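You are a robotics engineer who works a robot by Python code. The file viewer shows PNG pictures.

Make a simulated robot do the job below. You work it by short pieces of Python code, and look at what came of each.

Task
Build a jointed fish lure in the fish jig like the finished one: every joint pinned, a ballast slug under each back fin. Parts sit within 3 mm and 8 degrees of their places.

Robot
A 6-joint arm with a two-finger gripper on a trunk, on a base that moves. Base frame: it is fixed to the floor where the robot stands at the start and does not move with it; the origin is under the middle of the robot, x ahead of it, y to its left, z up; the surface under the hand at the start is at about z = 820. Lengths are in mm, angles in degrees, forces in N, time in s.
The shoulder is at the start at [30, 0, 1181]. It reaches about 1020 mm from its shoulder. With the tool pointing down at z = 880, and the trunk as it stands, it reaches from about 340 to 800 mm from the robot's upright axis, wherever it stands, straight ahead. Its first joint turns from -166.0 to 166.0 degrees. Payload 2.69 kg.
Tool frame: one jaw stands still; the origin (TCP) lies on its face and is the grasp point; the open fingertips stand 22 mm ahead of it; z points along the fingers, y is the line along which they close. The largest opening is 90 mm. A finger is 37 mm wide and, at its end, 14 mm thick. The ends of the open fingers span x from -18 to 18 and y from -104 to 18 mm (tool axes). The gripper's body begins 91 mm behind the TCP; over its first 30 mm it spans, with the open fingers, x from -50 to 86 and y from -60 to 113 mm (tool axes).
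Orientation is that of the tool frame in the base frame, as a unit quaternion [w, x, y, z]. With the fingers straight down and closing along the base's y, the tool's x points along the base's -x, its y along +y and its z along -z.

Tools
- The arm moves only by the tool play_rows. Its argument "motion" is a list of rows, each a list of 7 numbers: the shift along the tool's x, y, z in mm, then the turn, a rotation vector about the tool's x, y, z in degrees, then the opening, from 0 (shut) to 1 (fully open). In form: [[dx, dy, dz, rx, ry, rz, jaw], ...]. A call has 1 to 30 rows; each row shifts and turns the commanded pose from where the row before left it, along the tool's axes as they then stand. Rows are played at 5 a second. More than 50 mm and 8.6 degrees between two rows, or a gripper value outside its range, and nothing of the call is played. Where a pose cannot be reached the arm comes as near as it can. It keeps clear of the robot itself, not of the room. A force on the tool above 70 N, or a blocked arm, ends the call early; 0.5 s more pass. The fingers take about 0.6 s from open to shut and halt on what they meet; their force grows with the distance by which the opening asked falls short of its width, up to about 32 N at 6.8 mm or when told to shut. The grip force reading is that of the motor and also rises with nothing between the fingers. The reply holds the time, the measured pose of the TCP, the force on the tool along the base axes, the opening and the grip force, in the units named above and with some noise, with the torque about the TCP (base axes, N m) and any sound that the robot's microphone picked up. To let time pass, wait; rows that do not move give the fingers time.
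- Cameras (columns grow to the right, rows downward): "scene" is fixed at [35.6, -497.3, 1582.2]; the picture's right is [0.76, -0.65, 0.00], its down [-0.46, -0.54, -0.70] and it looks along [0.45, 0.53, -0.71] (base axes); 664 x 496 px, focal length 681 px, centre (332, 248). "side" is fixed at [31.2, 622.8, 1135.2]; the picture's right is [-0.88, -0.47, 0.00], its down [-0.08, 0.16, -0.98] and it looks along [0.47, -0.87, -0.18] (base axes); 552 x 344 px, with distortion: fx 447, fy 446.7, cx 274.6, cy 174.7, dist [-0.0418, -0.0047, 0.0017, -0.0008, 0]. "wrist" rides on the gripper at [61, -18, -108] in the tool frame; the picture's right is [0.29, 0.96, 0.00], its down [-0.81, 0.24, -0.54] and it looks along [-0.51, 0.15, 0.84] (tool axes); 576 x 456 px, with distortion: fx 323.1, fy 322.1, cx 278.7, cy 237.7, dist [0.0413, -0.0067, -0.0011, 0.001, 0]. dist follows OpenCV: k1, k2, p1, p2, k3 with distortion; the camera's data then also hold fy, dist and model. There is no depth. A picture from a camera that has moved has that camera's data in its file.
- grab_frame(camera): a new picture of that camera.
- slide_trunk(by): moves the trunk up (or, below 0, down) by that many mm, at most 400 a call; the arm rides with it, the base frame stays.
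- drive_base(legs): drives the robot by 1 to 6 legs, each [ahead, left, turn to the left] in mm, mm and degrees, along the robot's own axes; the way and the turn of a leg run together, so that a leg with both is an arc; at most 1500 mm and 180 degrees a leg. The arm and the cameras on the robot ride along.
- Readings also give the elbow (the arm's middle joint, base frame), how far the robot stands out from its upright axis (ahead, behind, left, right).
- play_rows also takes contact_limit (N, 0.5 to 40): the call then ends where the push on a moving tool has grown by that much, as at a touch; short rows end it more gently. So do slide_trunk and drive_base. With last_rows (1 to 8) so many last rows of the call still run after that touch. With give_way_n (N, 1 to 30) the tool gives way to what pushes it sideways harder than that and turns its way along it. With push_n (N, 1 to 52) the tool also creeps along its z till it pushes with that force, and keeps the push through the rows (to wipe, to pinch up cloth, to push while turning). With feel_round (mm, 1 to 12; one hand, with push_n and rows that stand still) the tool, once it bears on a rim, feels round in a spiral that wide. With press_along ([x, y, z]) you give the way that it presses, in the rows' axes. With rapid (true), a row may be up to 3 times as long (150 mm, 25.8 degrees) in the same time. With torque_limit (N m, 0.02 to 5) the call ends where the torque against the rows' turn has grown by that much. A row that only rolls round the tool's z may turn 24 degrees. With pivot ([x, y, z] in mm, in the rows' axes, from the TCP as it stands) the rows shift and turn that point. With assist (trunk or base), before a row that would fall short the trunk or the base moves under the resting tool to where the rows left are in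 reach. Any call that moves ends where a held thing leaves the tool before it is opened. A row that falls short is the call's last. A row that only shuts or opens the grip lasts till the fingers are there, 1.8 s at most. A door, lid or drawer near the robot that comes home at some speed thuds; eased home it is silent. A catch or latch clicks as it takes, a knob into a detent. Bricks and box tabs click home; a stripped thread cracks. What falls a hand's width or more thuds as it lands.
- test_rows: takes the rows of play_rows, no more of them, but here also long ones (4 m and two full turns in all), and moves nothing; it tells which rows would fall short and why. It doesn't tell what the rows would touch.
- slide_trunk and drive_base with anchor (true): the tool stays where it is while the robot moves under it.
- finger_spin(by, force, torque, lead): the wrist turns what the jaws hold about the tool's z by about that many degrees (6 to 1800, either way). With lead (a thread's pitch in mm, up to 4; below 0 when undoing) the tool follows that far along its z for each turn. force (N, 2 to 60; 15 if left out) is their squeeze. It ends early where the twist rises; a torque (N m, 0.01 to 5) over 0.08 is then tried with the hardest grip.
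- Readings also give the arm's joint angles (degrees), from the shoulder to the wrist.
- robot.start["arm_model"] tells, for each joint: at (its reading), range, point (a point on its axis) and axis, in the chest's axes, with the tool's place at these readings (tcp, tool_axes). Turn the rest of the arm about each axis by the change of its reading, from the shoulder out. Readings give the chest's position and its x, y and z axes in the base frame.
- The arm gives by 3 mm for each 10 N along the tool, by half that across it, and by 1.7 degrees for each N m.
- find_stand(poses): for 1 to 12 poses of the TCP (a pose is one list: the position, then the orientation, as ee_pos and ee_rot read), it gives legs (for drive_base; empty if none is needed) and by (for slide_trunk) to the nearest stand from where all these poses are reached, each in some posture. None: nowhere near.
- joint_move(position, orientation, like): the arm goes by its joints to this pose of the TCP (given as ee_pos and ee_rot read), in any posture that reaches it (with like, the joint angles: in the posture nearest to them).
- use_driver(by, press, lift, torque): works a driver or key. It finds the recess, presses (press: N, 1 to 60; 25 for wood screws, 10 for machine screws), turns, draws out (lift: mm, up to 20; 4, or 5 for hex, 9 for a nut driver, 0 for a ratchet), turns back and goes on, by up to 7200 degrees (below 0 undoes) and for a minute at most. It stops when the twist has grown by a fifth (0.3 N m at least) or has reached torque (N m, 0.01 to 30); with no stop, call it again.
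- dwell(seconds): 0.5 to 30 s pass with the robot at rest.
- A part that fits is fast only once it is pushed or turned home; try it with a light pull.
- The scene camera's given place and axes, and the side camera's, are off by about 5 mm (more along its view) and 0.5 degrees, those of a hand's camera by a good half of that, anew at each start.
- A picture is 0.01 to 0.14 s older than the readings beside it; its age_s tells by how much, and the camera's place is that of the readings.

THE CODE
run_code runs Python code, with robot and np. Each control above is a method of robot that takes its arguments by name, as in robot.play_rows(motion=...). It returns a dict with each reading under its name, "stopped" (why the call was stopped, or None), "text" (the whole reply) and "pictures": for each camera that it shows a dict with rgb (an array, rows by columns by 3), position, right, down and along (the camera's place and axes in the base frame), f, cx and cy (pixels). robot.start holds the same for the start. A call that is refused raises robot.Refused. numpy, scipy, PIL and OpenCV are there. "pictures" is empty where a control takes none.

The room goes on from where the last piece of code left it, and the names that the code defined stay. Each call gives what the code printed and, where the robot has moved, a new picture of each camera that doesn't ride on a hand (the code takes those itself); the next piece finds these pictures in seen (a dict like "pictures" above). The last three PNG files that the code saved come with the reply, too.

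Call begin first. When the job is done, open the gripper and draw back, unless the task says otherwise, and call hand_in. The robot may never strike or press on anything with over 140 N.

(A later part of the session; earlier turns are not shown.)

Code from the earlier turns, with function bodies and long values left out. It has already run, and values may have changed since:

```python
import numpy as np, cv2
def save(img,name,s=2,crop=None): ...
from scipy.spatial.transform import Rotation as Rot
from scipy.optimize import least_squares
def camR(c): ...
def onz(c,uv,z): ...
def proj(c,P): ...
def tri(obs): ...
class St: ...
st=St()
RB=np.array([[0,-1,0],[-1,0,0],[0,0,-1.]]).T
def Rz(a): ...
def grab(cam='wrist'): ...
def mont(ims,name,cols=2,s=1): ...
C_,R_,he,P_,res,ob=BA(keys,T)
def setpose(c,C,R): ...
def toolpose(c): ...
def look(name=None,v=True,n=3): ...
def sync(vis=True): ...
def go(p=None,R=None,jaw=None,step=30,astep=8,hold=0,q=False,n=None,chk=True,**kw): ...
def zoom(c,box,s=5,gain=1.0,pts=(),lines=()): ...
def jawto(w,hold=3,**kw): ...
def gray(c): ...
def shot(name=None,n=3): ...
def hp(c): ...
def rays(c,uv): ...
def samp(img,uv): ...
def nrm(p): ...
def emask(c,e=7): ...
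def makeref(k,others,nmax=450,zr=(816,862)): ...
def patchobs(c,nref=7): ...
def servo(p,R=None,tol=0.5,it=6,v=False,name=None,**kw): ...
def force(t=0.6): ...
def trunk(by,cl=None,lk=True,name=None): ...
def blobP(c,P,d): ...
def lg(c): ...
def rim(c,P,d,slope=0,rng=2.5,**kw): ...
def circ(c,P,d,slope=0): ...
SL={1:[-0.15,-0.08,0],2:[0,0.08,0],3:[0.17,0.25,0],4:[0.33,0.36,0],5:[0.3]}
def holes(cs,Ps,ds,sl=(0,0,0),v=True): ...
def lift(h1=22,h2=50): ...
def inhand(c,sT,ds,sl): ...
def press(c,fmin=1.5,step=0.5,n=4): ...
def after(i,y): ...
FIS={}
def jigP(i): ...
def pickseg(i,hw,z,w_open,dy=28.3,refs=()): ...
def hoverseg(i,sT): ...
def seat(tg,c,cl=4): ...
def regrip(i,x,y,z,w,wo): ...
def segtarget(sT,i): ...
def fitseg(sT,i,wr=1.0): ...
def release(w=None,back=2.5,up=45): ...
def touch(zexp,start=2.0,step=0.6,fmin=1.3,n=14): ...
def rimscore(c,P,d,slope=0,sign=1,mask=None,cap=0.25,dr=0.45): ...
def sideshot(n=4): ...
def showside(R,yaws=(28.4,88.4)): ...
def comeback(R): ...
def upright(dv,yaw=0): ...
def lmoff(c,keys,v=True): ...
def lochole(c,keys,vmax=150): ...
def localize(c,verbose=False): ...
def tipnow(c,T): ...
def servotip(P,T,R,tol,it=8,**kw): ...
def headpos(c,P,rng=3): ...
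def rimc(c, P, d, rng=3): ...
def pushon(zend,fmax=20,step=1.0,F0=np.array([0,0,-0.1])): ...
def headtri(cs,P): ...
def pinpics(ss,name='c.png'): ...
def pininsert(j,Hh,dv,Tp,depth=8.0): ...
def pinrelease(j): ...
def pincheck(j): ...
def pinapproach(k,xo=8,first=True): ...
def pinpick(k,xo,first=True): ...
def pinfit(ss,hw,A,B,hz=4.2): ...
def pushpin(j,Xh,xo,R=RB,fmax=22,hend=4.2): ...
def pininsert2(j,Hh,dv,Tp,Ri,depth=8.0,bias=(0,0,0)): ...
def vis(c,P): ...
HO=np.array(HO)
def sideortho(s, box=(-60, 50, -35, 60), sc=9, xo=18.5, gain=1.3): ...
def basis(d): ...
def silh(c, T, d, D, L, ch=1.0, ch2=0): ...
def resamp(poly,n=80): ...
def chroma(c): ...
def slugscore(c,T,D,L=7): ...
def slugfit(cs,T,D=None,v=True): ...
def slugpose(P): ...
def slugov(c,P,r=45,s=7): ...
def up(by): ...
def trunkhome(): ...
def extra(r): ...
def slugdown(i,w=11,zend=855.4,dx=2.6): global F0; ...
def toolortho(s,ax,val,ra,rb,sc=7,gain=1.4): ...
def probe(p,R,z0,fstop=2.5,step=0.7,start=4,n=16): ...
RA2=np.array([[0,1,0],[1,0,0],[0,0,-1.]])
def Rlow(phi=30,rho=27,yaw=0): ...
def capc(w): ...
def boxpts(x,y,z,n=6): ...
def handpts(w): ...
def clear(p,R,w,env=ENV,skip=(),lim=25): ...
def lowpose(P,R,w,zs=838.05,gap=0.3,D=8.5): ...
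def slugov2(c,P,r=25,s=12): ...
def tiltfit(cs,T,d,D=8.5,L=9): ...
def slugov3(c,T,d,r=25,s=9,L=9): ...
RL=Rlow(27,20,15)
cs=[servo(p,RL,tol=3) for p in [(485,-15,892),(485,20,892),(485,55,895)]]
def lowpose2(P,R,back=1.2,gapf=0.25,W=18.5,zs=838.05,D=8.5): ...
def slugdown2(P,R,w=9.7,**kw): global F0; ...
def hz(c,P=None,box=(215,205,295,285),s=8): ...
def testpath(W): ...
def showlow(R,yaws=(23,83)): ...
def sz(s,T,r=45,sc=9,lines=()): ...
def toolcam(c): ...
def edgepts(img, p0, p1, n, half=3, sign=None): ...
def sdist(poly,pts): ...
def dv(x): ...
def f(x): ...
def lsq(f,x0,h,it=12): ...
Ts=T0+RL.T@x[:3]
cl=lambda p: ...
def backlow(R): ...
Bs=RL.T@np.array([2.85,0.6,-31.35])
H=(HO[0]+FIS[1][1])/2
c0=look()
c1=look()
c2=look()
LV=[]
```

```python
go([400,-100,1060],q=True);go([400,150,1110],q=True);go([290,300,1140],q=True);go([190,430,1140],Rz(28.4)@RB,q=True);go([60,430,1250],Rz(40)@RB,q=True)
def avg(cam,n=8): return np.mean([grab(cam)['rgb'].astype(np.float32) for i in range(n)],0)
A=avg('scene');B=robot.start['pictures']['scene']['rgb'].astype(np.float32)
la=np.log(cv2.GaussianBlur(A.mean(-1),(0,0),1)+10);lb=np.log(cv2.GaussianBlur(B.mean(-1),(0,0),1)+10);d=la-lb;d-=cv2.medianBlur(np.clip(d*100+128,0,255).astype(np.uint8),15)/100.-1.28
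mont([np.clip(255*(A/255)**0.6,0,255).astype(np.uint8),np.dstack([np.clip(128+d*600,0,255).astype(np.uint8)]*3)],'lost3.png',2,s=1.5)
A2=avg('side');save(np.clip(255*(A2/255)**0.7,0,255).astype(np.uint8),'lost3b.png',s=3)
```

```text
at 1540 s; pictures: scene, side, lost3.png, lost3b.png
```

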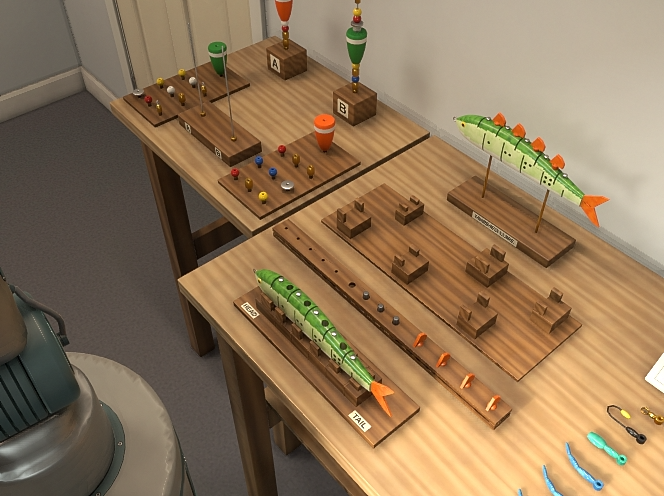

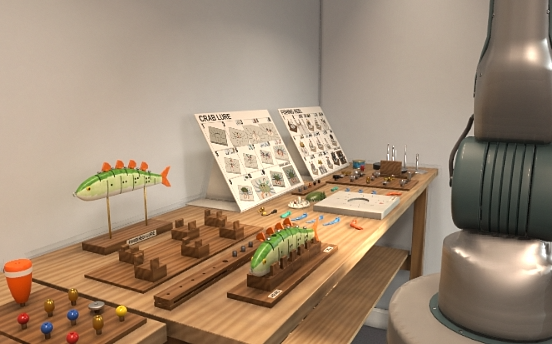

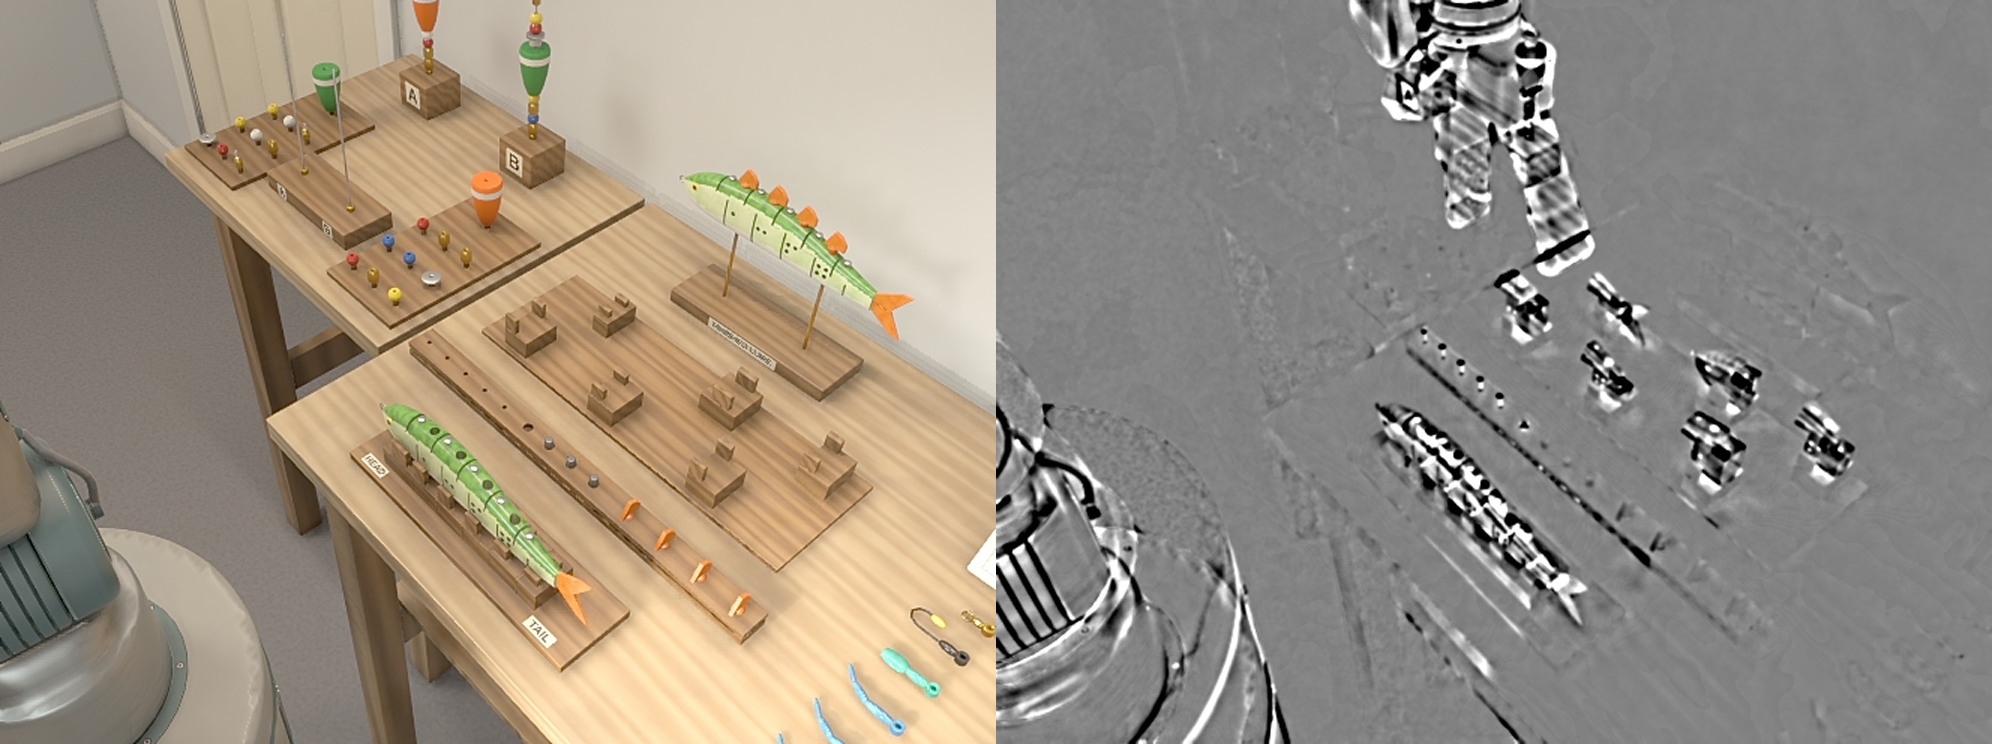

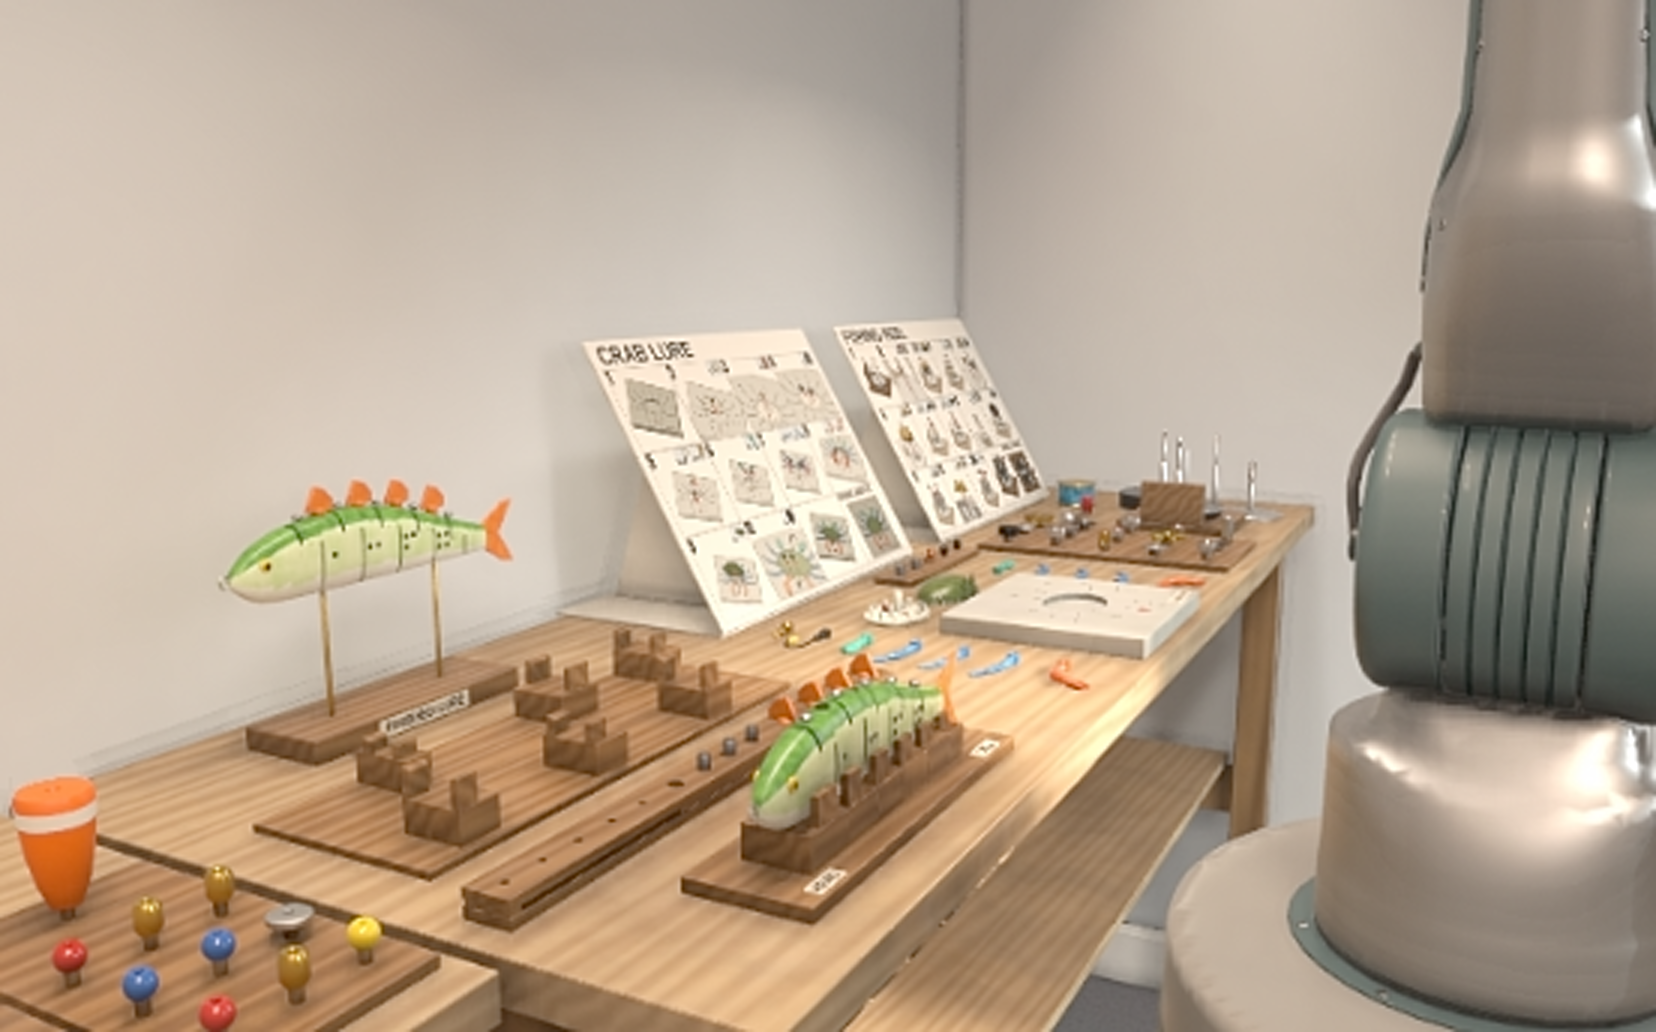

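```python
def rawshot(n=6):
    w=shot(n=n);C0=w['position']+camR(w)@he[:3];R_0=camR(w)@Rot.from_rotvec(he[3:]).as_matrix();setpose(w,C0,R_0);w['tcp'],w['tR']=toolpose(w);return w
def br(im,g=0.6): return np.clip(255*(im/255.)**g,0,255).astype(np.uint8)
FV=[]
go([60,480,1000],Rz(40)@RB,q=True);print(st.last['joint angles'])
for a in (90,0,-90,-170):
    go(R=Rz(a)@RB,hold=3,q=True);print(st.last['joint angles']);FV.append(rawshot())
mont([br(c['rgb']) for c in FV],'floor1.png',2,s=1.7)
```

```text
[-86.7, 14.8, 0.0, 107.9, -0.1, 57.4, -43.1]
[-86.7, 15.0, 0.0, 107.6, 0.0, 57.7, -93.3]
[-86.7, 15.0, 0.0, 107.6, -0.2, 57.7, -3.1]
[-86.7, 14.9, 0.0, 107.7, 0.0, 57.5, 86.7]
[-86.5, 14.8, 0.0, 107.9, 0.0, 57.4, 166.3]
at 1553 s; pictures: scene, side, floor1.png
```

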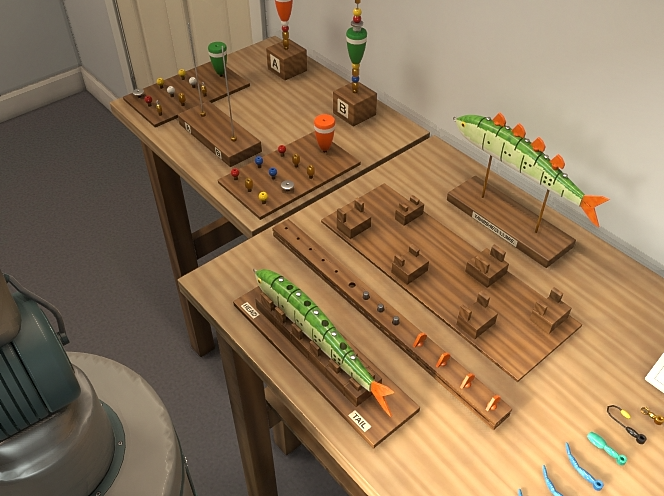

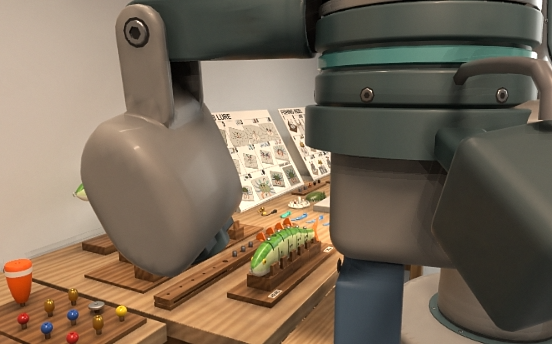

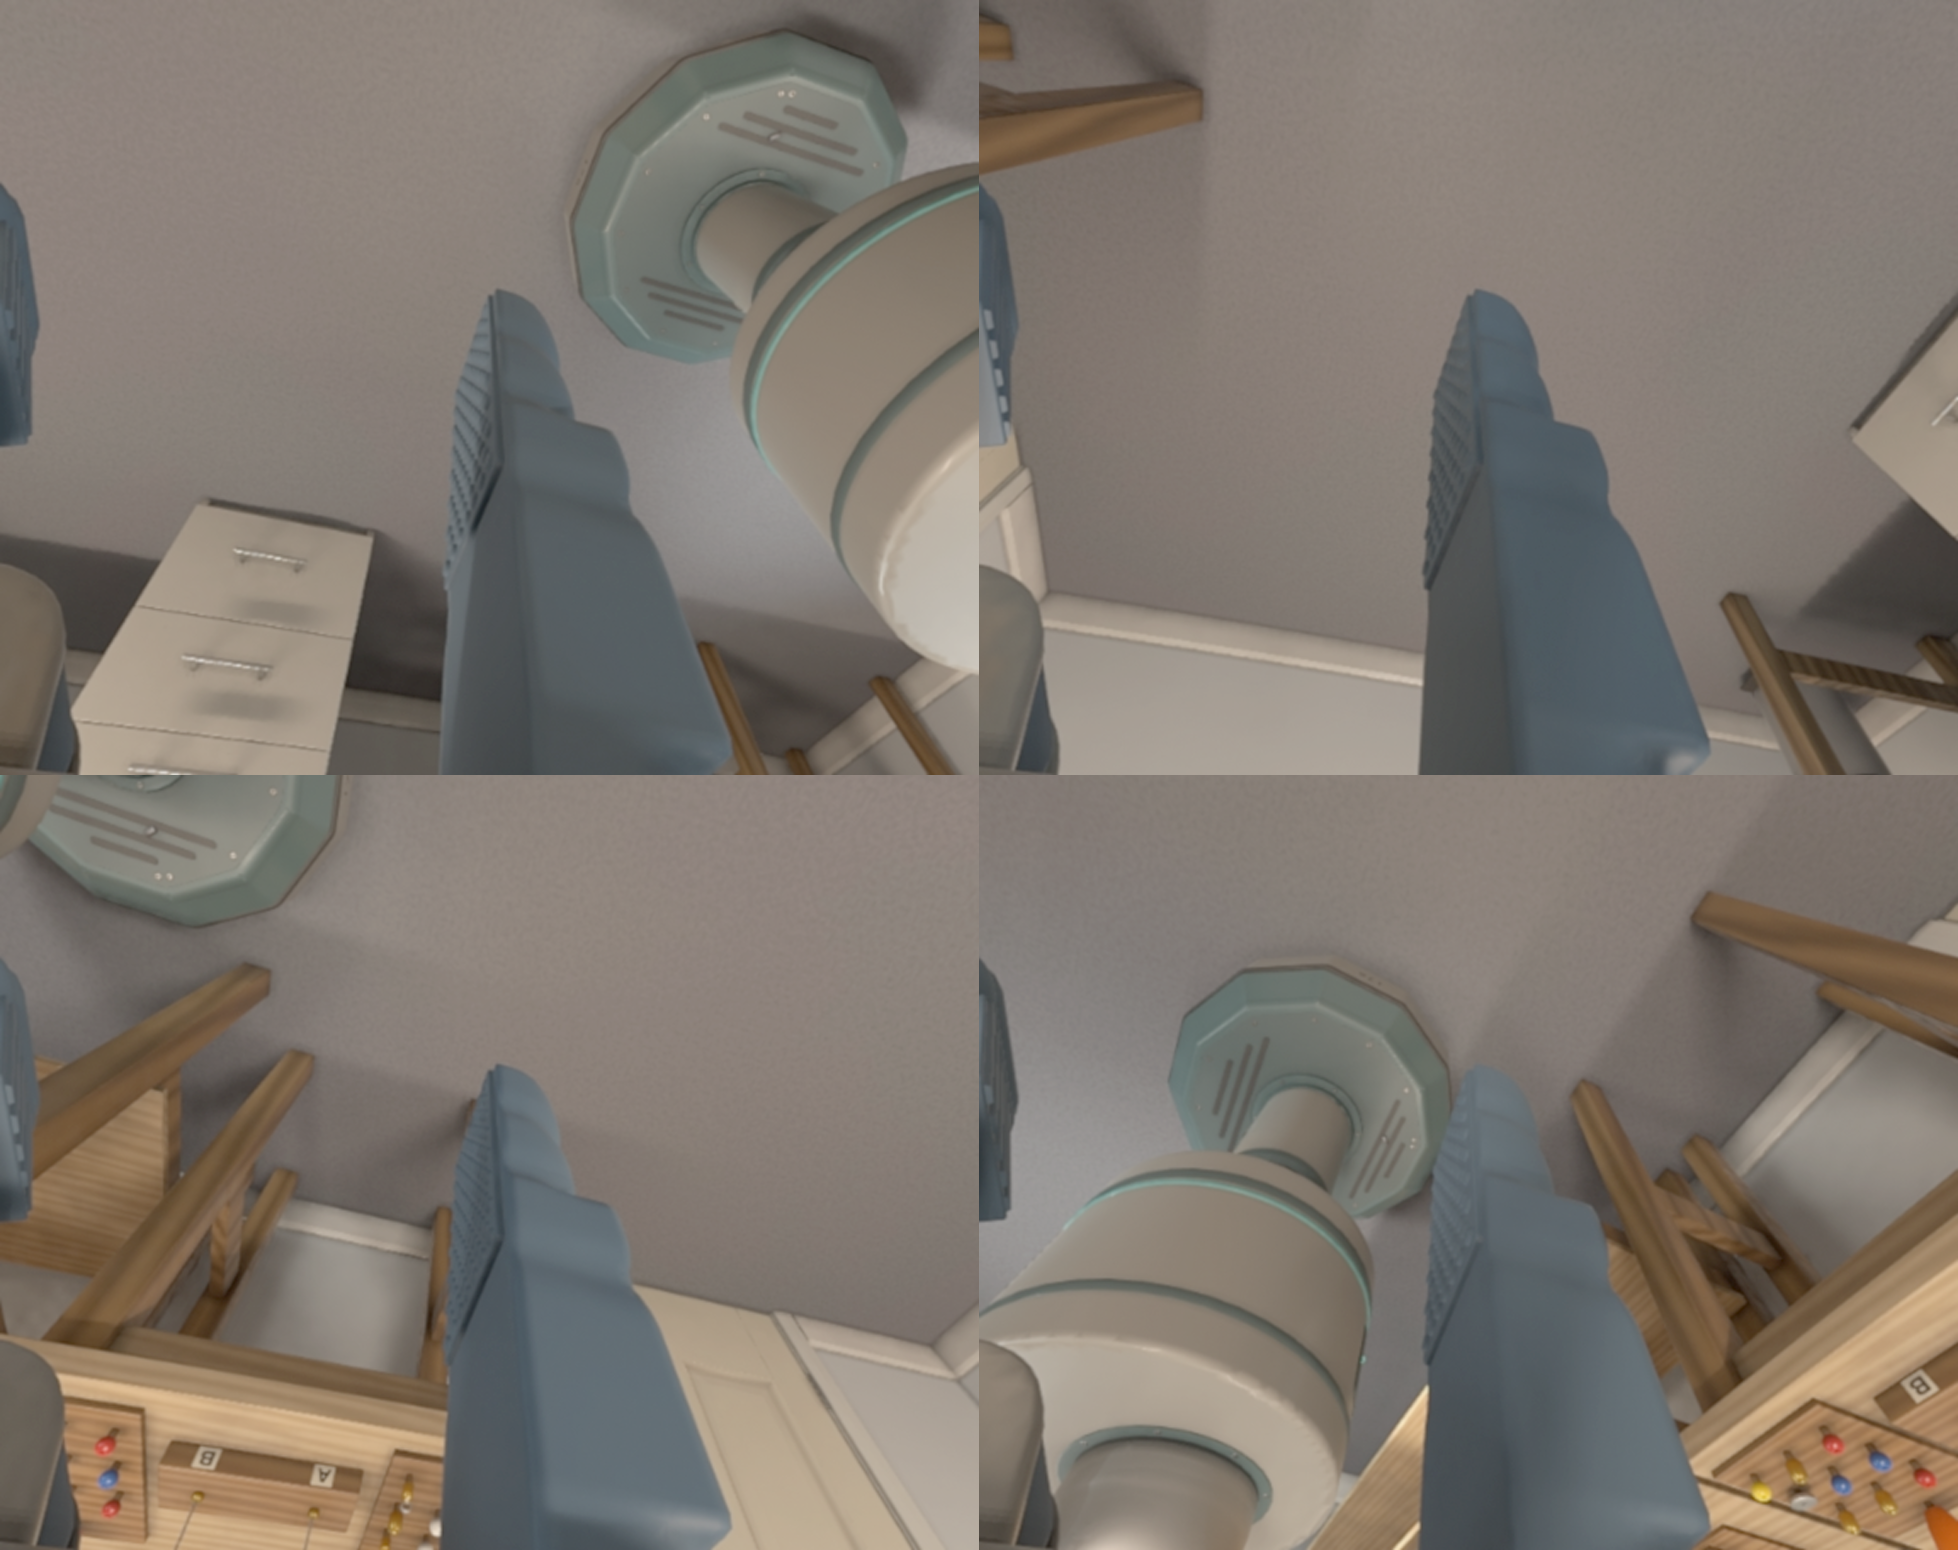

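```python
uvs=[(FV[0],(775/1.7,135/1.7)),(FV[2],(151/1.7,(831-775)/1.7)),(FV[3],((1385-979)/1.7,(1139-775)/1.7))]
print(tri([(c,np.array(u)) for c,u in uvs]))
mont([zoom(c,tuple(np.r_[np.array(u)-30,np.array(u)+30].astype(int)),9,1.6) for c,u in uvs],'floor2.png',3)
print(robot.start['arm_model'])
print(st.last['text'])
```

```text
(array([138.14,  43.84, 219.35]), [0.5, 0.3, 0.5])
{'at': [1.61, 6.22, 0.0, 124.19, -0.01, 49.53, -1.6], 'range': [[-164.0, 164.0], [-84.0, 118.0], [0.0, 0.0], [2.0, 147.0], [-164.0, 164.0], [-115.0, 115.0], [-172.0, 172.0]], 'point': [[28.0, 0.1, -172.4], [27.6, 0.1, 0.7], [40.5, -0.3, 121.7], [110.0, -2.2, 399.8], [226.9, -5.5, 352.5], [421.1, -11.0, 187.8], [421.3, -11.0, 117.8]], 'axis': [[0.002, -0.0001, -1.0], [0.0281, 0.9996, 0.0], [0.0, 0.0, 0.0], [0.0281, 0.9996, 0.0], [0.7624, -0.0214, -0.6467], [0.028, 0.9996, -0.0001], [0.0031, -0.0002, -1.0]], 'slides': [False, False, False, False, False, False, False], 'tcp': [421.8, -11.0, -50.2], 'tool_axes': [[-1.0, 0.0, -0.0031], [0.0, 1.0, -0.0002], [0.0031, -0.0002, -1.0]]}
time_s: 1553.2
ee_pos: [59.5, 478.3, 997.5]
ee_rot: [0.002, 0.641, 0.767, -0.002]
contact_force: [-0.3, 0.5, -0.1]
mean force: [-0.12, -0.21, 0.1]
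wrist_torque: [0.0, -0.01, 0.04]
gripper_width: 89.8
grip_force: 0.1
joint angles: [-86.5, 14.8, 0.0, 107.9, 0.0, 57.4, 166.3]
elbow: [38.2, 140.1, 1404.8]
joints allow a turn about the tool's z of: [0.0, -340.0]
trunk travel left (down, up): [-92.0, 448.0]
robot x, y, heading: [-3.1, 3.7, 0.2]
stands out: [270.0, 270.0, 562.0, 270.0]
chest position: [0.1, 2.8, 1023.2]
chest axes: [[1.0, 0.0, -0.0005], [0.0, 1.0, -0.0021], [0.0005, 0.0021, 1.0]]
stops so far: 1, the hardest at 81 N
at 1553 s; pictures: floor2.png
```

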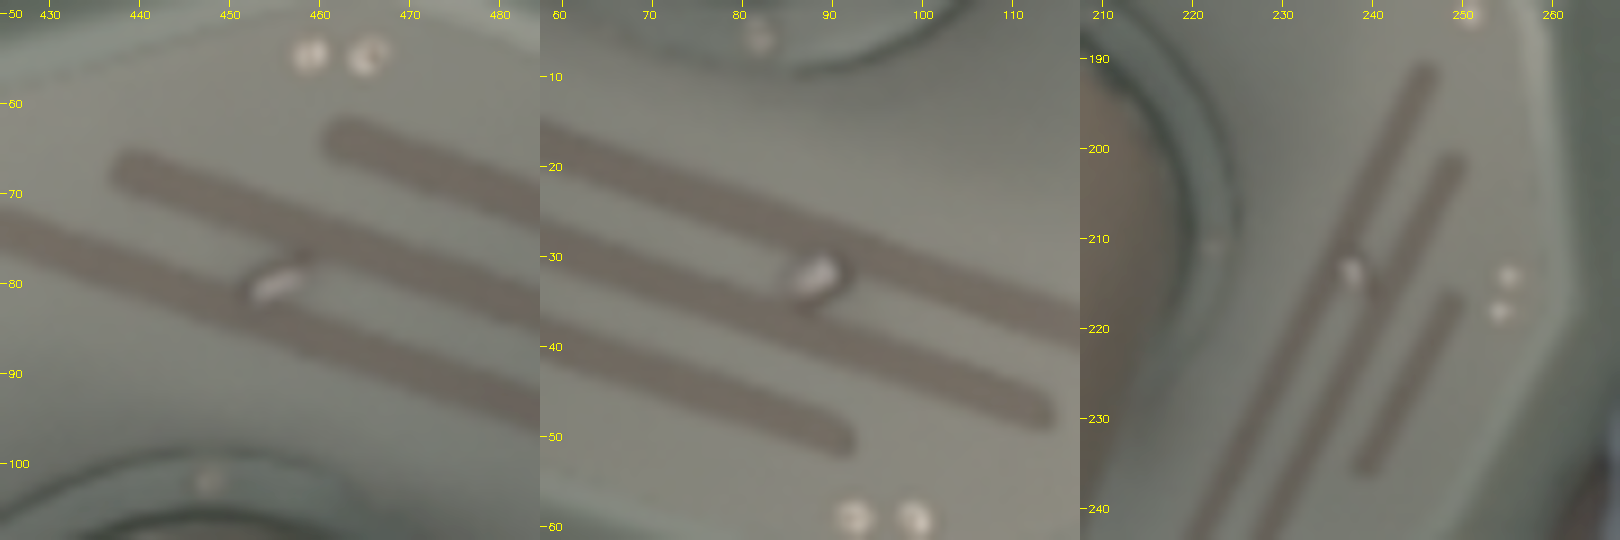

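```python
SP=np.array([138,44,219.4])
def quat(R):
    q=Rot.from_matrix(R).as_quat();return [q[3],q[0],q[1],q[2]]
def Rdir(az,el,spin):
    # fingers point toward azimuth az (deg), el degrees below level; spin 0: camera (tool x) on top
    z=np.array([np.cos(np.radians(az))*np.cos(np.radians(el)),np.sin(np.radians(az))*np.cos(np.radians(el)),-np.sin(np.radians(el))])
    x=np.array([0,0,1.])-z*z[2];x/=np.linalg.norm(x);return np.c_[x,np.cross(z,x),z]@Rz(spin)
for az,el in [(-120,45),(-120,30),(-100,45),(-150,45),(-162,35),(-100,60)]:
    for h in (60,24):
        R=Rdir(az,el,0);p=SP+[0,0,h-4]
        try:
            r=robot.find_stand(poses=[list(map(float,p))+list(map(float,quat(R)))]);print(az,el,h,r['text'][:300].replace('\n',' | '))
        except Exception as e: print(az,el,h,'ERR',e)
```

```text
-120 45 60 legs: [[0.0, 75.0, 0.0]] | by: 0.0
-120 45 24 legs: None | by: None
-120 30 60 legs: None | by: None
-120 30 24 legs: None | by: None
-100 45 60 legs: [] | by: 0.0
-100 45 24 legs: None | by: None
-150 45 60 legs: [[0.0, 75.0, 0.0]] | by: 0.0
-150 45 24 legs: None | by: None
-162 35 60 legs: None | by: None
-162 35 24 legs: None | by: None
-100 60 60 legs: [] | by: 0.0
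-100 60 24 legs: [] | by: 0.0
at 1553 s; pictures: scene, side
```

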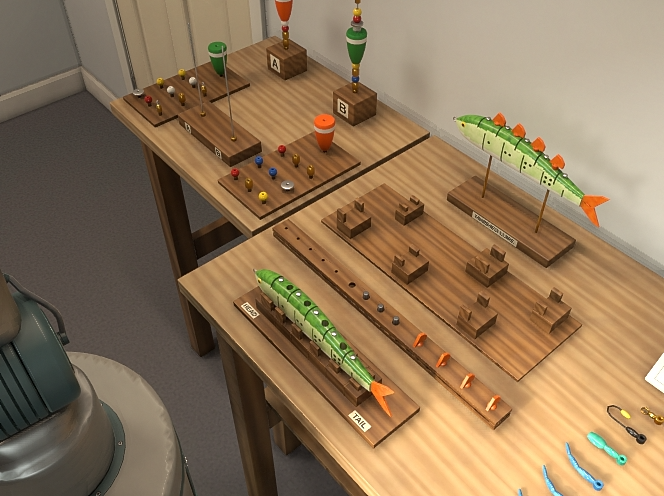

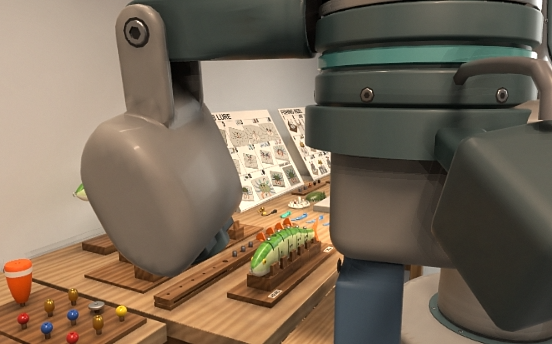

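```python
AX=np.array([-3.1,3.7])
def ring(c,r,z,n=90):
    t=np.linspace(0,2*np.pi,n);P=np.c_[AX[0]+r*np.cos(t),AX[1]+r*np.sin(t),np.full(n,z)];X=(P-c['position'])@camR(c);ok=(X[:,2]>50)&(np.abs(X[:,0]/X[:,2])<1.1)&(np.abs(X[:,1]/X[:,2])<1.0)
    return proj(c,P[ok]) if ok.any() else np.zeros((0,2))
def fitring(obs,r0,z0):
    def f(x):
        out=[]
        for c,pts in obs:
            for uv in pts:
                P=onz(c,np.array(uv,float),x[1]);out.append(np.hypot(*(P[:2]-AX))-x[0])
        return out
    o=least_squares(f,[r0,z0]);return o.x.round(1),np.abs(o.fun).max().round(1)
p1=lambda L:[(x/1.7,y/1.7) for x,y in L];p4=lambda L:[((x-979)/1.7,(y-775)/1.7) for x,y in L]
print('teal ring',fitring([(FV[0],p1([(752,410),(768,335),(850,235),(960,180)])),(FV[3],p4([(1068,1222),(1170,1180),(1290,1205),(1368,1300)]))],170,550))
print('dark ring',fitring([(FV[0],p1([(838,520),(870,430),(960,345)])),(FV[3],p4([(990,1305),(1130,1280),(1270,1320),(1342,1400)]))],170,700))
print('top edge',fitring([(FV[0],p1([(882,590),(910,500),(960,455)])),(FV[3],p4([(1000,1348),(1120,1342),(1260,1390),(1335,1480)]))],160,760))
print('column foot',fitring([(FV[0],p1([(697,240),(720,197),(765,183)])),(FV[3],p4([(1265,1105),(1305,1087),(1345,1115)]))],70,215))
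print('base top edge',fitring([(FV[0],p1([(606,220),(640,140),(712,88),(790,73),(860,110)])),(FV[3],p4([(1200,1050),(1250,1005),(1330,1003),(1400,1050)]))],215,215))
p3=lambda L:[(x/1.7,(y-775)/1.7) for x,y in L]
print('leg1 foot',onz(FV[2],np.array(p3([(268,972)])[0]),0),onz(FV[2],np.array(p3([(248,965)])[0]),0),onz(FV[2],np.array(p3([(270,993)])[0]),0),'leg2 foot',onz(FV[2],np.array(p3([(312,1055)])[0]),0),onz(FV[2],np.array(p3([(292,1051)])[0]),0))
print('table corner',onz(LV[0],np.array([575/1.7,415/1.7]),819.5),onz(c2,np.array([528/1.5,(950-684)/1.5]),819.5),'t2 corner',onz(c2,np.array([340/1.5,(903-684)/1.5]),819.5))
```

```text
teal ring (array([168.9, 646.7]), np.float64(9.1))
dark ring (array([164.7, 791.6]), np.float64(6.2))
top edge (array([167.8, 852.1]), np.float64(7.1))
column foot (array([ 76.4, 214.8]), np.float64(4.7))
base top edge (array([216.8, 172.8]), np.float64(6.0))
leg1 foot [342.48 144.7    0.  ] [340.88 107.48   0.  ] [381.09 151.69   0.  ] leg2 foot [483.17 246.06   0.  ] [486.73 205.36   0.  ]
table corner [296.9 150.1 819.5] [297.2  169.77 819.5 ] t2 corner [441.82 174.92 819.5 ]
at 1553 s; pictures: none, as the robot has not moved
```

```python
AM=robot.start['arm_model'];AP=np.array(AM['point'],float);AA=np.array(AM['axis'],float);AT=np.array(AM['at']);RNG=np.array(AM['range'])
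JI=[0,1,3,4,5,6]
def fk(q,chest):
    R=np.eye(3);t=np.zeros(3);pts=[]
    for i in JI:
        pts.append(R@AP[i]+t);a=AA[i]/np.linalg.norm(AA[i]);Q=Rot.from_rotvec(a*np.radians(q[i]-AT[i])).as_matrix()
        t=t+R@(AP[i]-Q@AP[i]);R=R@Q
    return R@np.array(AM['tcp'])+t+chest,R@np.array(AM['tool_axes']).T,np.array(pts)+chest
q0=np.array(st.last['joint angles']);CH=np.array(st.last['chest position']);print(fk(q0,CH)[0],st.last['ee_pos'],np.abs(fk(q0,CH)[1]-st.cR).max())
def ik(p,R,chest,qs):
    def f(x):
        q=np.zeros(7);q[JI]=x;a,B,_=fk(q,chest);return np.r_[a-p,Rot.from_matrix(B@R.T).as_rotvec()*200]
    o=least_squares(f,np.clip(np.array(qs,float)[JI],RNG[JI,0]+.1,RNG[JI,1]-.1),bounds=(RNG[JI,0],RNG[JI,1]));q=np.zeros(7);q[JI]=o.x;return q,np.abs(o.fun).max()
def boxd(P,lo,hi): return np.linalg.norm(np.maximum(np.maximum(np.array(lo)-P,P-np.array(hi)),0),axis=-1)
def cyld(P,r,z0,z1):
    dr=np.hypot(P[:,0]-AX[0],P[:,1]-AX[1])-r;dz=np.maximum(z0-P[:,2],P[:,2]-z1);return np.where((dr>0)&(dz>0),np.hypot(dr,dz),np.maximum(dr,dz))
def armclear(q,chest,w=20):
    p,R,J=fk(q,chest);seg=lambda a,b:np.linspace(a,b,12);dz=chest[2]-1023.2
    links={'upper':(seg(J[1],J[2]),68),'elbow':(J[2][None],100),'fore':(seg(J[2],J[4]),55),'wrist':(J[4][None],62)}
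    hp=handpts(w)
    links['hand']=(p+np.vstack([hp[k] for k in ('motor','box','blob','cam')])@R.T,0)
    out={}
    for k,(P,r) in links.items():
        d={'table':min(boxd(P,(297,-1500,730),(900,169,910)).min(),boxd(P,(441,175,730),(900,700,1050)).min()),'leg':min(boxd(P,(340,103,0),(385,150,820)).min(),boxd(P,(483,203,0),(530,248,820)).min(),boxd(P,(345,-1500,200),(900,140,480)).min())}
        if k not in('upper',): d['drum']=cyld(P,170,600+dz,865+dz).min()
        if k in('wrist','hand','fore'): d['col']=cyld(P,80,0,700).min();d['base']=cyld(P,235,0,215).min()
        for e,v in d.items():
            if v-r<45: out[k+'-'+e]=int(v-r)
    return out
for dz in (0,-45):
  ch=CH+[0,0,dz]
  for az in (-50,-70,-90,-110):
    for el in (90,75,60,45):
        if el==90 and az!=-70: continue
        R=Rdir(az,el,0);best=None
        for qs in ([-50,105,0,70,0,30,0],[-50,105,0,70,0,-30,0],[-50,105,0,70,90,30,-90],[-50,105,0,70,-90,30,90]):
            q,e=ik(SP+[0,0,20],R,ch,qs)
            if best is None or e<best[1]-0.1: best=(q,e)
        print(dz,az,el,best[0].round(0),round(best[1],1),armclear(best[0],ch))
```

```text
[ 57.04 479.91 998.96] [59.5, 478.3, 997.5] 0.0035015361624855523
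0 -50 75 [ -49.  118.    0.  101. -157.   36.   81.] 14.2 {'upper-table': 28, 'elbow-table': 3, 'elbow-leg': 42, 'fore-table': 40, 'fore-drum': -4, 'fore-col': 20, 'wrist-col': 13, 'hand-col': -48}
0 -50 60 [ -71.  118.    0.   97. -125.   28.   74.] 21.6 {'fore-drum': 7, 'fore-col': 33, 'wrist-col': 26, 'hand-col': -47}
0 -50 45 [-83. 118.   0.  92. -86.  26.  48.] 34.6 {'fore-drum': 23, 'hand-col': -46}
0 -70 90 [-21. 118.   0. 102.  -0. -38. -89.] 8.6 {'upper-table': -68, 'upper-leg': -68, 'elbow-table': -100, 'elbow-leg': -100, 'fore-table': -55, 'fore-leg': -55, 'fore-drum': 0, 'fore-col': 25, 'wrist-col': 18, 'hand-col': -40}
0 -70 75 [ -47.  118.    0.   99. -155.   31.   97.] 8.3 {'upper-table': 16, 'elbow-table': -8, 'elbow-leg': 30, 'fore-table': 29, 'fore-drum': 5, 'fore-col': 30, 'wrist-col': 23, 'hand-col': -43}
0 -70 60 [ -64.  118.    0.   94. -115.   22.   75.] 12.6 {'fore-drum': 25, 'hand-col': -43}
0 -70 45 [-72. 118.   0.  88. -69.  24.  37.] 26.3 {'hand-col': -35}
0 -90 75 [ -43.  118.    0.   98. -156.   27.  112.] 2.6 {'upper-table': -6, 'upper-leg': 37, 'elbow-table': -31, 'elbow-leg': 5, 'fore-table': 6, 'fore-drum': 14, 'fore-col': 42, 'wrist-col': 35, 'hand-col': -38}
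0 -90 60 [ -55.  118.    0.   91. -101.   16.   70.] 4.7 {'elbow-table': 35, 'fore-drum': 44, 'hand-col': -22}
0 -90 45 [-61. 118.   0.  84. -50.  24.  25.] 20.1 {'hand-col': -4}
0 -110 75 [-37. 118.   0.  97.  21. -23. -51.] 0.0 {'upper-table': -37, 'upper-leg': 3, 'elbow-table': -59, 'elbow-leg': -28, 'fore-table': -24, 'fore-leg': 16, 'fore-drum': 23, 'hand-col': -4}
0 -110 60 [-46. 118.   0.  88. -80.  12.  58.] 0.0 {'upper-table': 7, 'elbow-table': -17, 'elbow-leg': 21, 'fore-table': 21, 'hand-col': 15}
0 -110 45 [-49. 118.   0.  81. -33.  25.  15.] 16.0 {'upper-table': 26, 'elbow-table': 1, 'elbow-leg': 41, 'fore-table': 42, 'hand-col': 34}
-45 -50 75 [ -52.  116.    0.  108. -158.   43.   86.] 0.0 {'upper-table': 41, 'elbow-table': 18, 'fore-drum': -27, 'fore-col': 0, 'wrist-drum': 23, 'wrist-col': -7, 'hand-col': -61}
-45 -50 60 [ -76.  117.    0.  102. -129.   31.   83.] 0.0 {'fore-drum': -15, 'fore-col': 11, 'wrist-col': 4, 'hand-col': -61}
-45 -50 45 [-88. 118.   0.  94. -82.  27.  49.] 5.8 {'fore-drum': 12, 'fore-col': 40, 'wrist-col': 33, 'hand-col': -59, 'hand-base': 44}
-45 -70 90 [-21. 115.   0. 110.  -0. -44. -89.] 0.0 {'upper-table': -68, 'upper-leg': -68, 'elbow-table': -100, 'elbow-leg': -100, 'fore-table': -55, 'fore-leg': -55, 'fore-drum': -24, 'fore-col': 11, 'wrist-drum': 15, 'wrist-col': 4, 'hand-col': -48}
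-45 -70 75 [ -48.  115.    0.  107. -158.   37.  101.] 0.0 {'upper-table': 23, 'elbow-table': 3, 'elbow-leg': 39, 'fore-table': 36, 'fore-drum': -16, 'fore-col': 20, 'wrist-drum': 23, 'wrist-col': 13, 'hand-col': -49}
-45 -70 60 [ -66.  115.    0.  101. -121.   24.   83.] 0.0 {'fore-drum': 10, 'wrist-col': 40, 'hand-col': -49}
-45 -70 45 [-75. 117.   0.  90. -64.  26.  36.] 0.0 {'fore-drum': 41, 'hand-col': -45, 'hand-base': 36}
-45 -90 75 [ -43.  113.    0.  106. -159.   31.  116.] 0.0 {'upper-table': -3, 'upper-leg': 38, 'elbow-table': -20, 'elbow-leg': 10, 'fore-table': 8, 'fore-drum': -4, 'fore-col': 39, 'wrist-drum': 23, 'wrist-col': 32, 'hand-col': -40}
-45 -90 60 [ -56.  113.    0.   99. -111.   17.   81.] 0.0 {'fore-drum': 31, 'hand-col': -24}
-45 -90 45 [-62. 116.   0.  88. -48.  26.  24.] 0.0 {'hand-col': -7, 'hand-base': 36}
-45 -110 75 [-37. 112.   0. 106.  18. -26. -49.] 0.0 {'upper-table': -34, 'upper-leg': 4, 'elbow-table': -47, 'elbow-leg': -24, 'fore-table': -22, 'fore-leg': 16, 'fore-drum': 6, 'wrist-drum': 25, 'hand-col': -4}
-45 -110 60 [-46. 112.   0.  97. -96.  12.  75.] 0.0 {'upper-table': 8, 'elbow-table': -6, 'elbow-leg': 25, 'fore-table': 25, 'hand-col': 15}
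-45 -110 45 [-50. 115.   0.  85. -32.  27.  15.] 0.0 {'upper-table': 32, 'elbow-table': 12, 'hand-col': 33, 'hand-base': 36}
at 1553 s; pictures: none, as the robot has not moved
```

```python
def pathcheck(W,n=5,w=90):
    p,R=st.cp.copy(),st.cR.copy();q=np.array(st.last['joint angles']);ch=np.array(st.last['chest position']);worst={}
    for P,Q in W:
        P=np.array(P,float);rv=Rot.from_matrix(Q@R.T).as_rotvec()
        for a in np.linspace(0,1,n+1)[1:]:
            q,e=ik(p+(P-p)*a,Rot.from_rotvec(rv*a).as_matrix()@R,ch,q)
            for k,v in armclear(q,ch,min(w,30)).items(): worst[k]=min(worst.get(k,99),v)
        print('  ',P.round(0),q.round(0),round(e,1),worst);worst={};p,R=P,Q
pol=lambda r,a,z:np.array([r*np.cos(np.radians(a)),r*np.sin(np.radians(a)),z])
go(R=Rz(-90)@RB,q=True);go(R=Rdir(-97,89.9,0),q=True);print(st.last['joint angles'])
W=[(pol(480,83,700),Rdir(-97,80,0)),(pol(420,78,520),Rdir(-102,55,0)),(pol(330,68,420),Rdir(-105,40,0))]
pathcheck(W);testpath(W)
```

```text
[-86.8, 15.0, 0.0, 107.6, -0.4, 57.8, 3.6]
   [ 58. 476. 700.] [-86.  49.   0. 108.   1.  33.   2.] 0.0 {}
   [ 87. 411. 520.] [-81.  79.   0.  85.   2.  51.   1.] 0.0 {}
   [124. 306. 420.] [-73.  97.   0.  73.  -1.  60.  -0.] 0.0 {}
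6 every row is in reach
at 1559 s; pictures: scene, side
```

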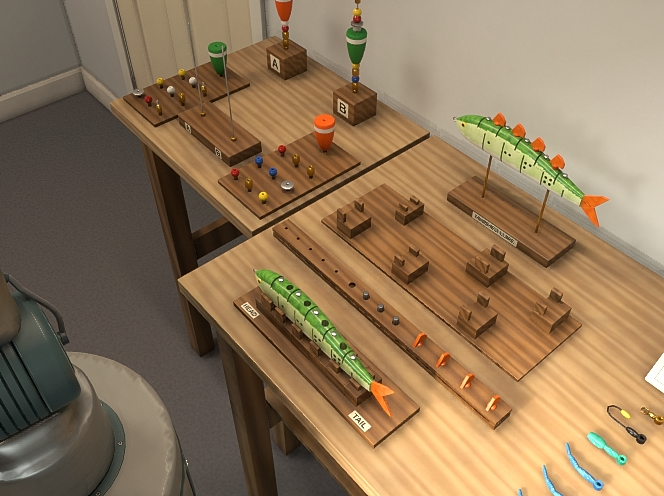

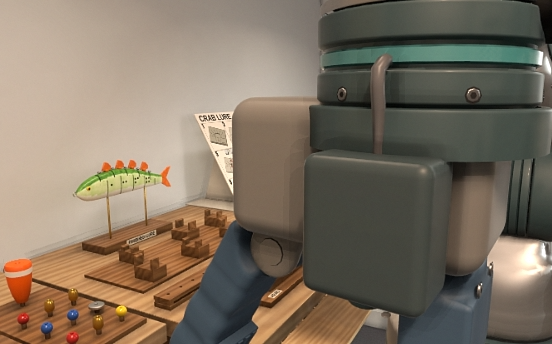

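```python
BV=[]
for P,Q in W:
    go(P,Q,step=15,astep=4,hold=3,q=True);BV.append(rawshot());print(st.last['joint angles'],st.last['trunk travel left (down, up)'],st.last['contact_force'])
def spz(c,P=None,r=20,s=12): 
    u=proj(c,SP if P is None else P)[0];return zoom(c,tuple(np.r_[np.clip(u-r,0,999),np.clip(u-r,0,999)+2*r].astype(int)),s,1.6,pts=[u])
mont([br(c['rgb']) for c in BV]+[spz(c) for c in BV],'base1.png',3)
```

```text
[-86.7, 48.7, 0.0, 107.9, 0.9, 33.5, 2.8] [-92.0, 448.0] [0.3, 0.0, 0.8]
[-81.3, 79.1, 0.0, 84.9, 2.2, 51.4, 1.5] [-92.0, 448.0] [0.2, -0.6, 0.1]
[-73.9, 96.8, 0.0, 73.8, -1.3, 59.3, -0.2] [-92.0, 448.0] [0.9, -0.3, -1.2]
at 1570 s; pictures: scene, side, base1.png
```

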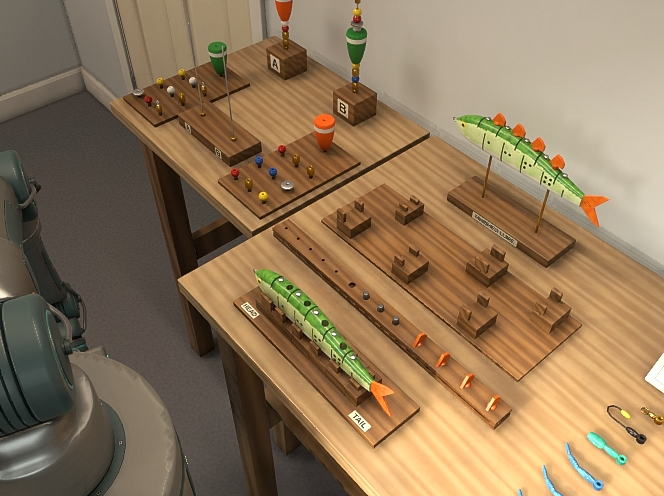

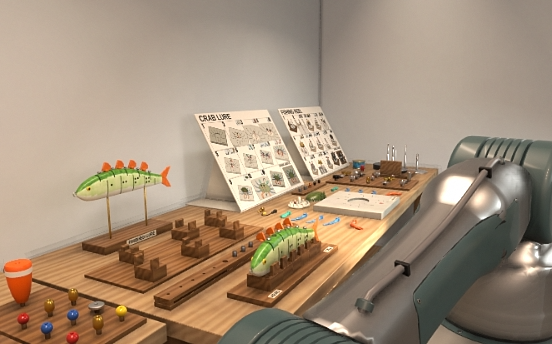

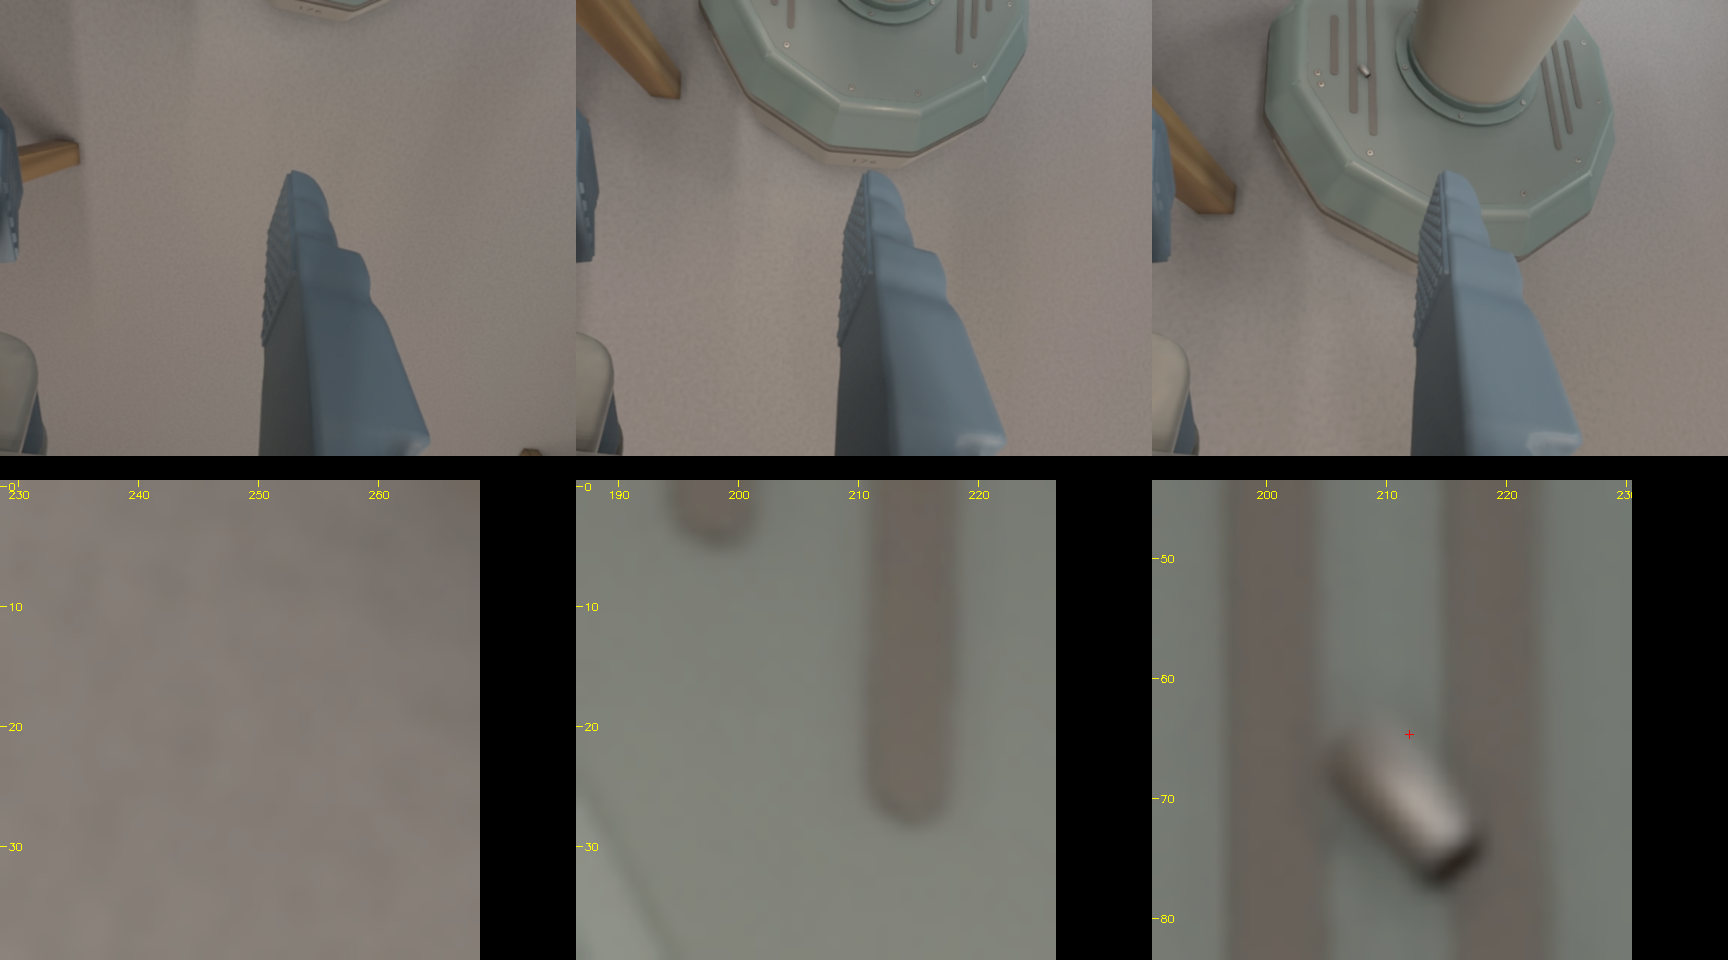

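```python
W=[((150,220,340),Rdir(-100,38,0)),((165,140,310),Rdir(-97,40,0)),((165,70,310),Rdir(-97,42,0))]
pathcheck(W,w=30);testpath(W)
jawto(60,q=True)
for P,Q in W[:2]:
    go(P,Q,step=10,astep=4,hold=3,q=True,contact_limit=6);BV.append(rawshot());print(st.last['joint angles'],st.last['trunk travel left (down, up)'],st.last['contact_force'])
mont([br(c['rgb']) for c in BV[-2:]]+[spz(c,r=28,s=10) for c in BV[-2:]],'base2.png',2)
```

```text
[150. 220. 340.] [-69. 109.   0.  69. -10.  55.  -1.] 0.0 {}
   [165. 140. 310.] [-64. 112.   0.  76. -22.  43.   3.] 0.0 {}
   [165.  70. 310.] [-57. 112.   0.  86. -36.  33.  14.] 0.0 {'hand-col': 44}
3 every row is in reach
[-69.5, 108.6, 0.0, 68.8, -10.3, 54.7, -0.6] [-92.0, 448.0] [0.2, 0.1, -0.2]
[-63.9, 111.3, 0.0, 76.3, -21.9, 43.0, 4.2] [-92.0, 448.0] [-0.9, -0.4, 0.3]
at 1581 s; pictures: scene, side, base2.png
```

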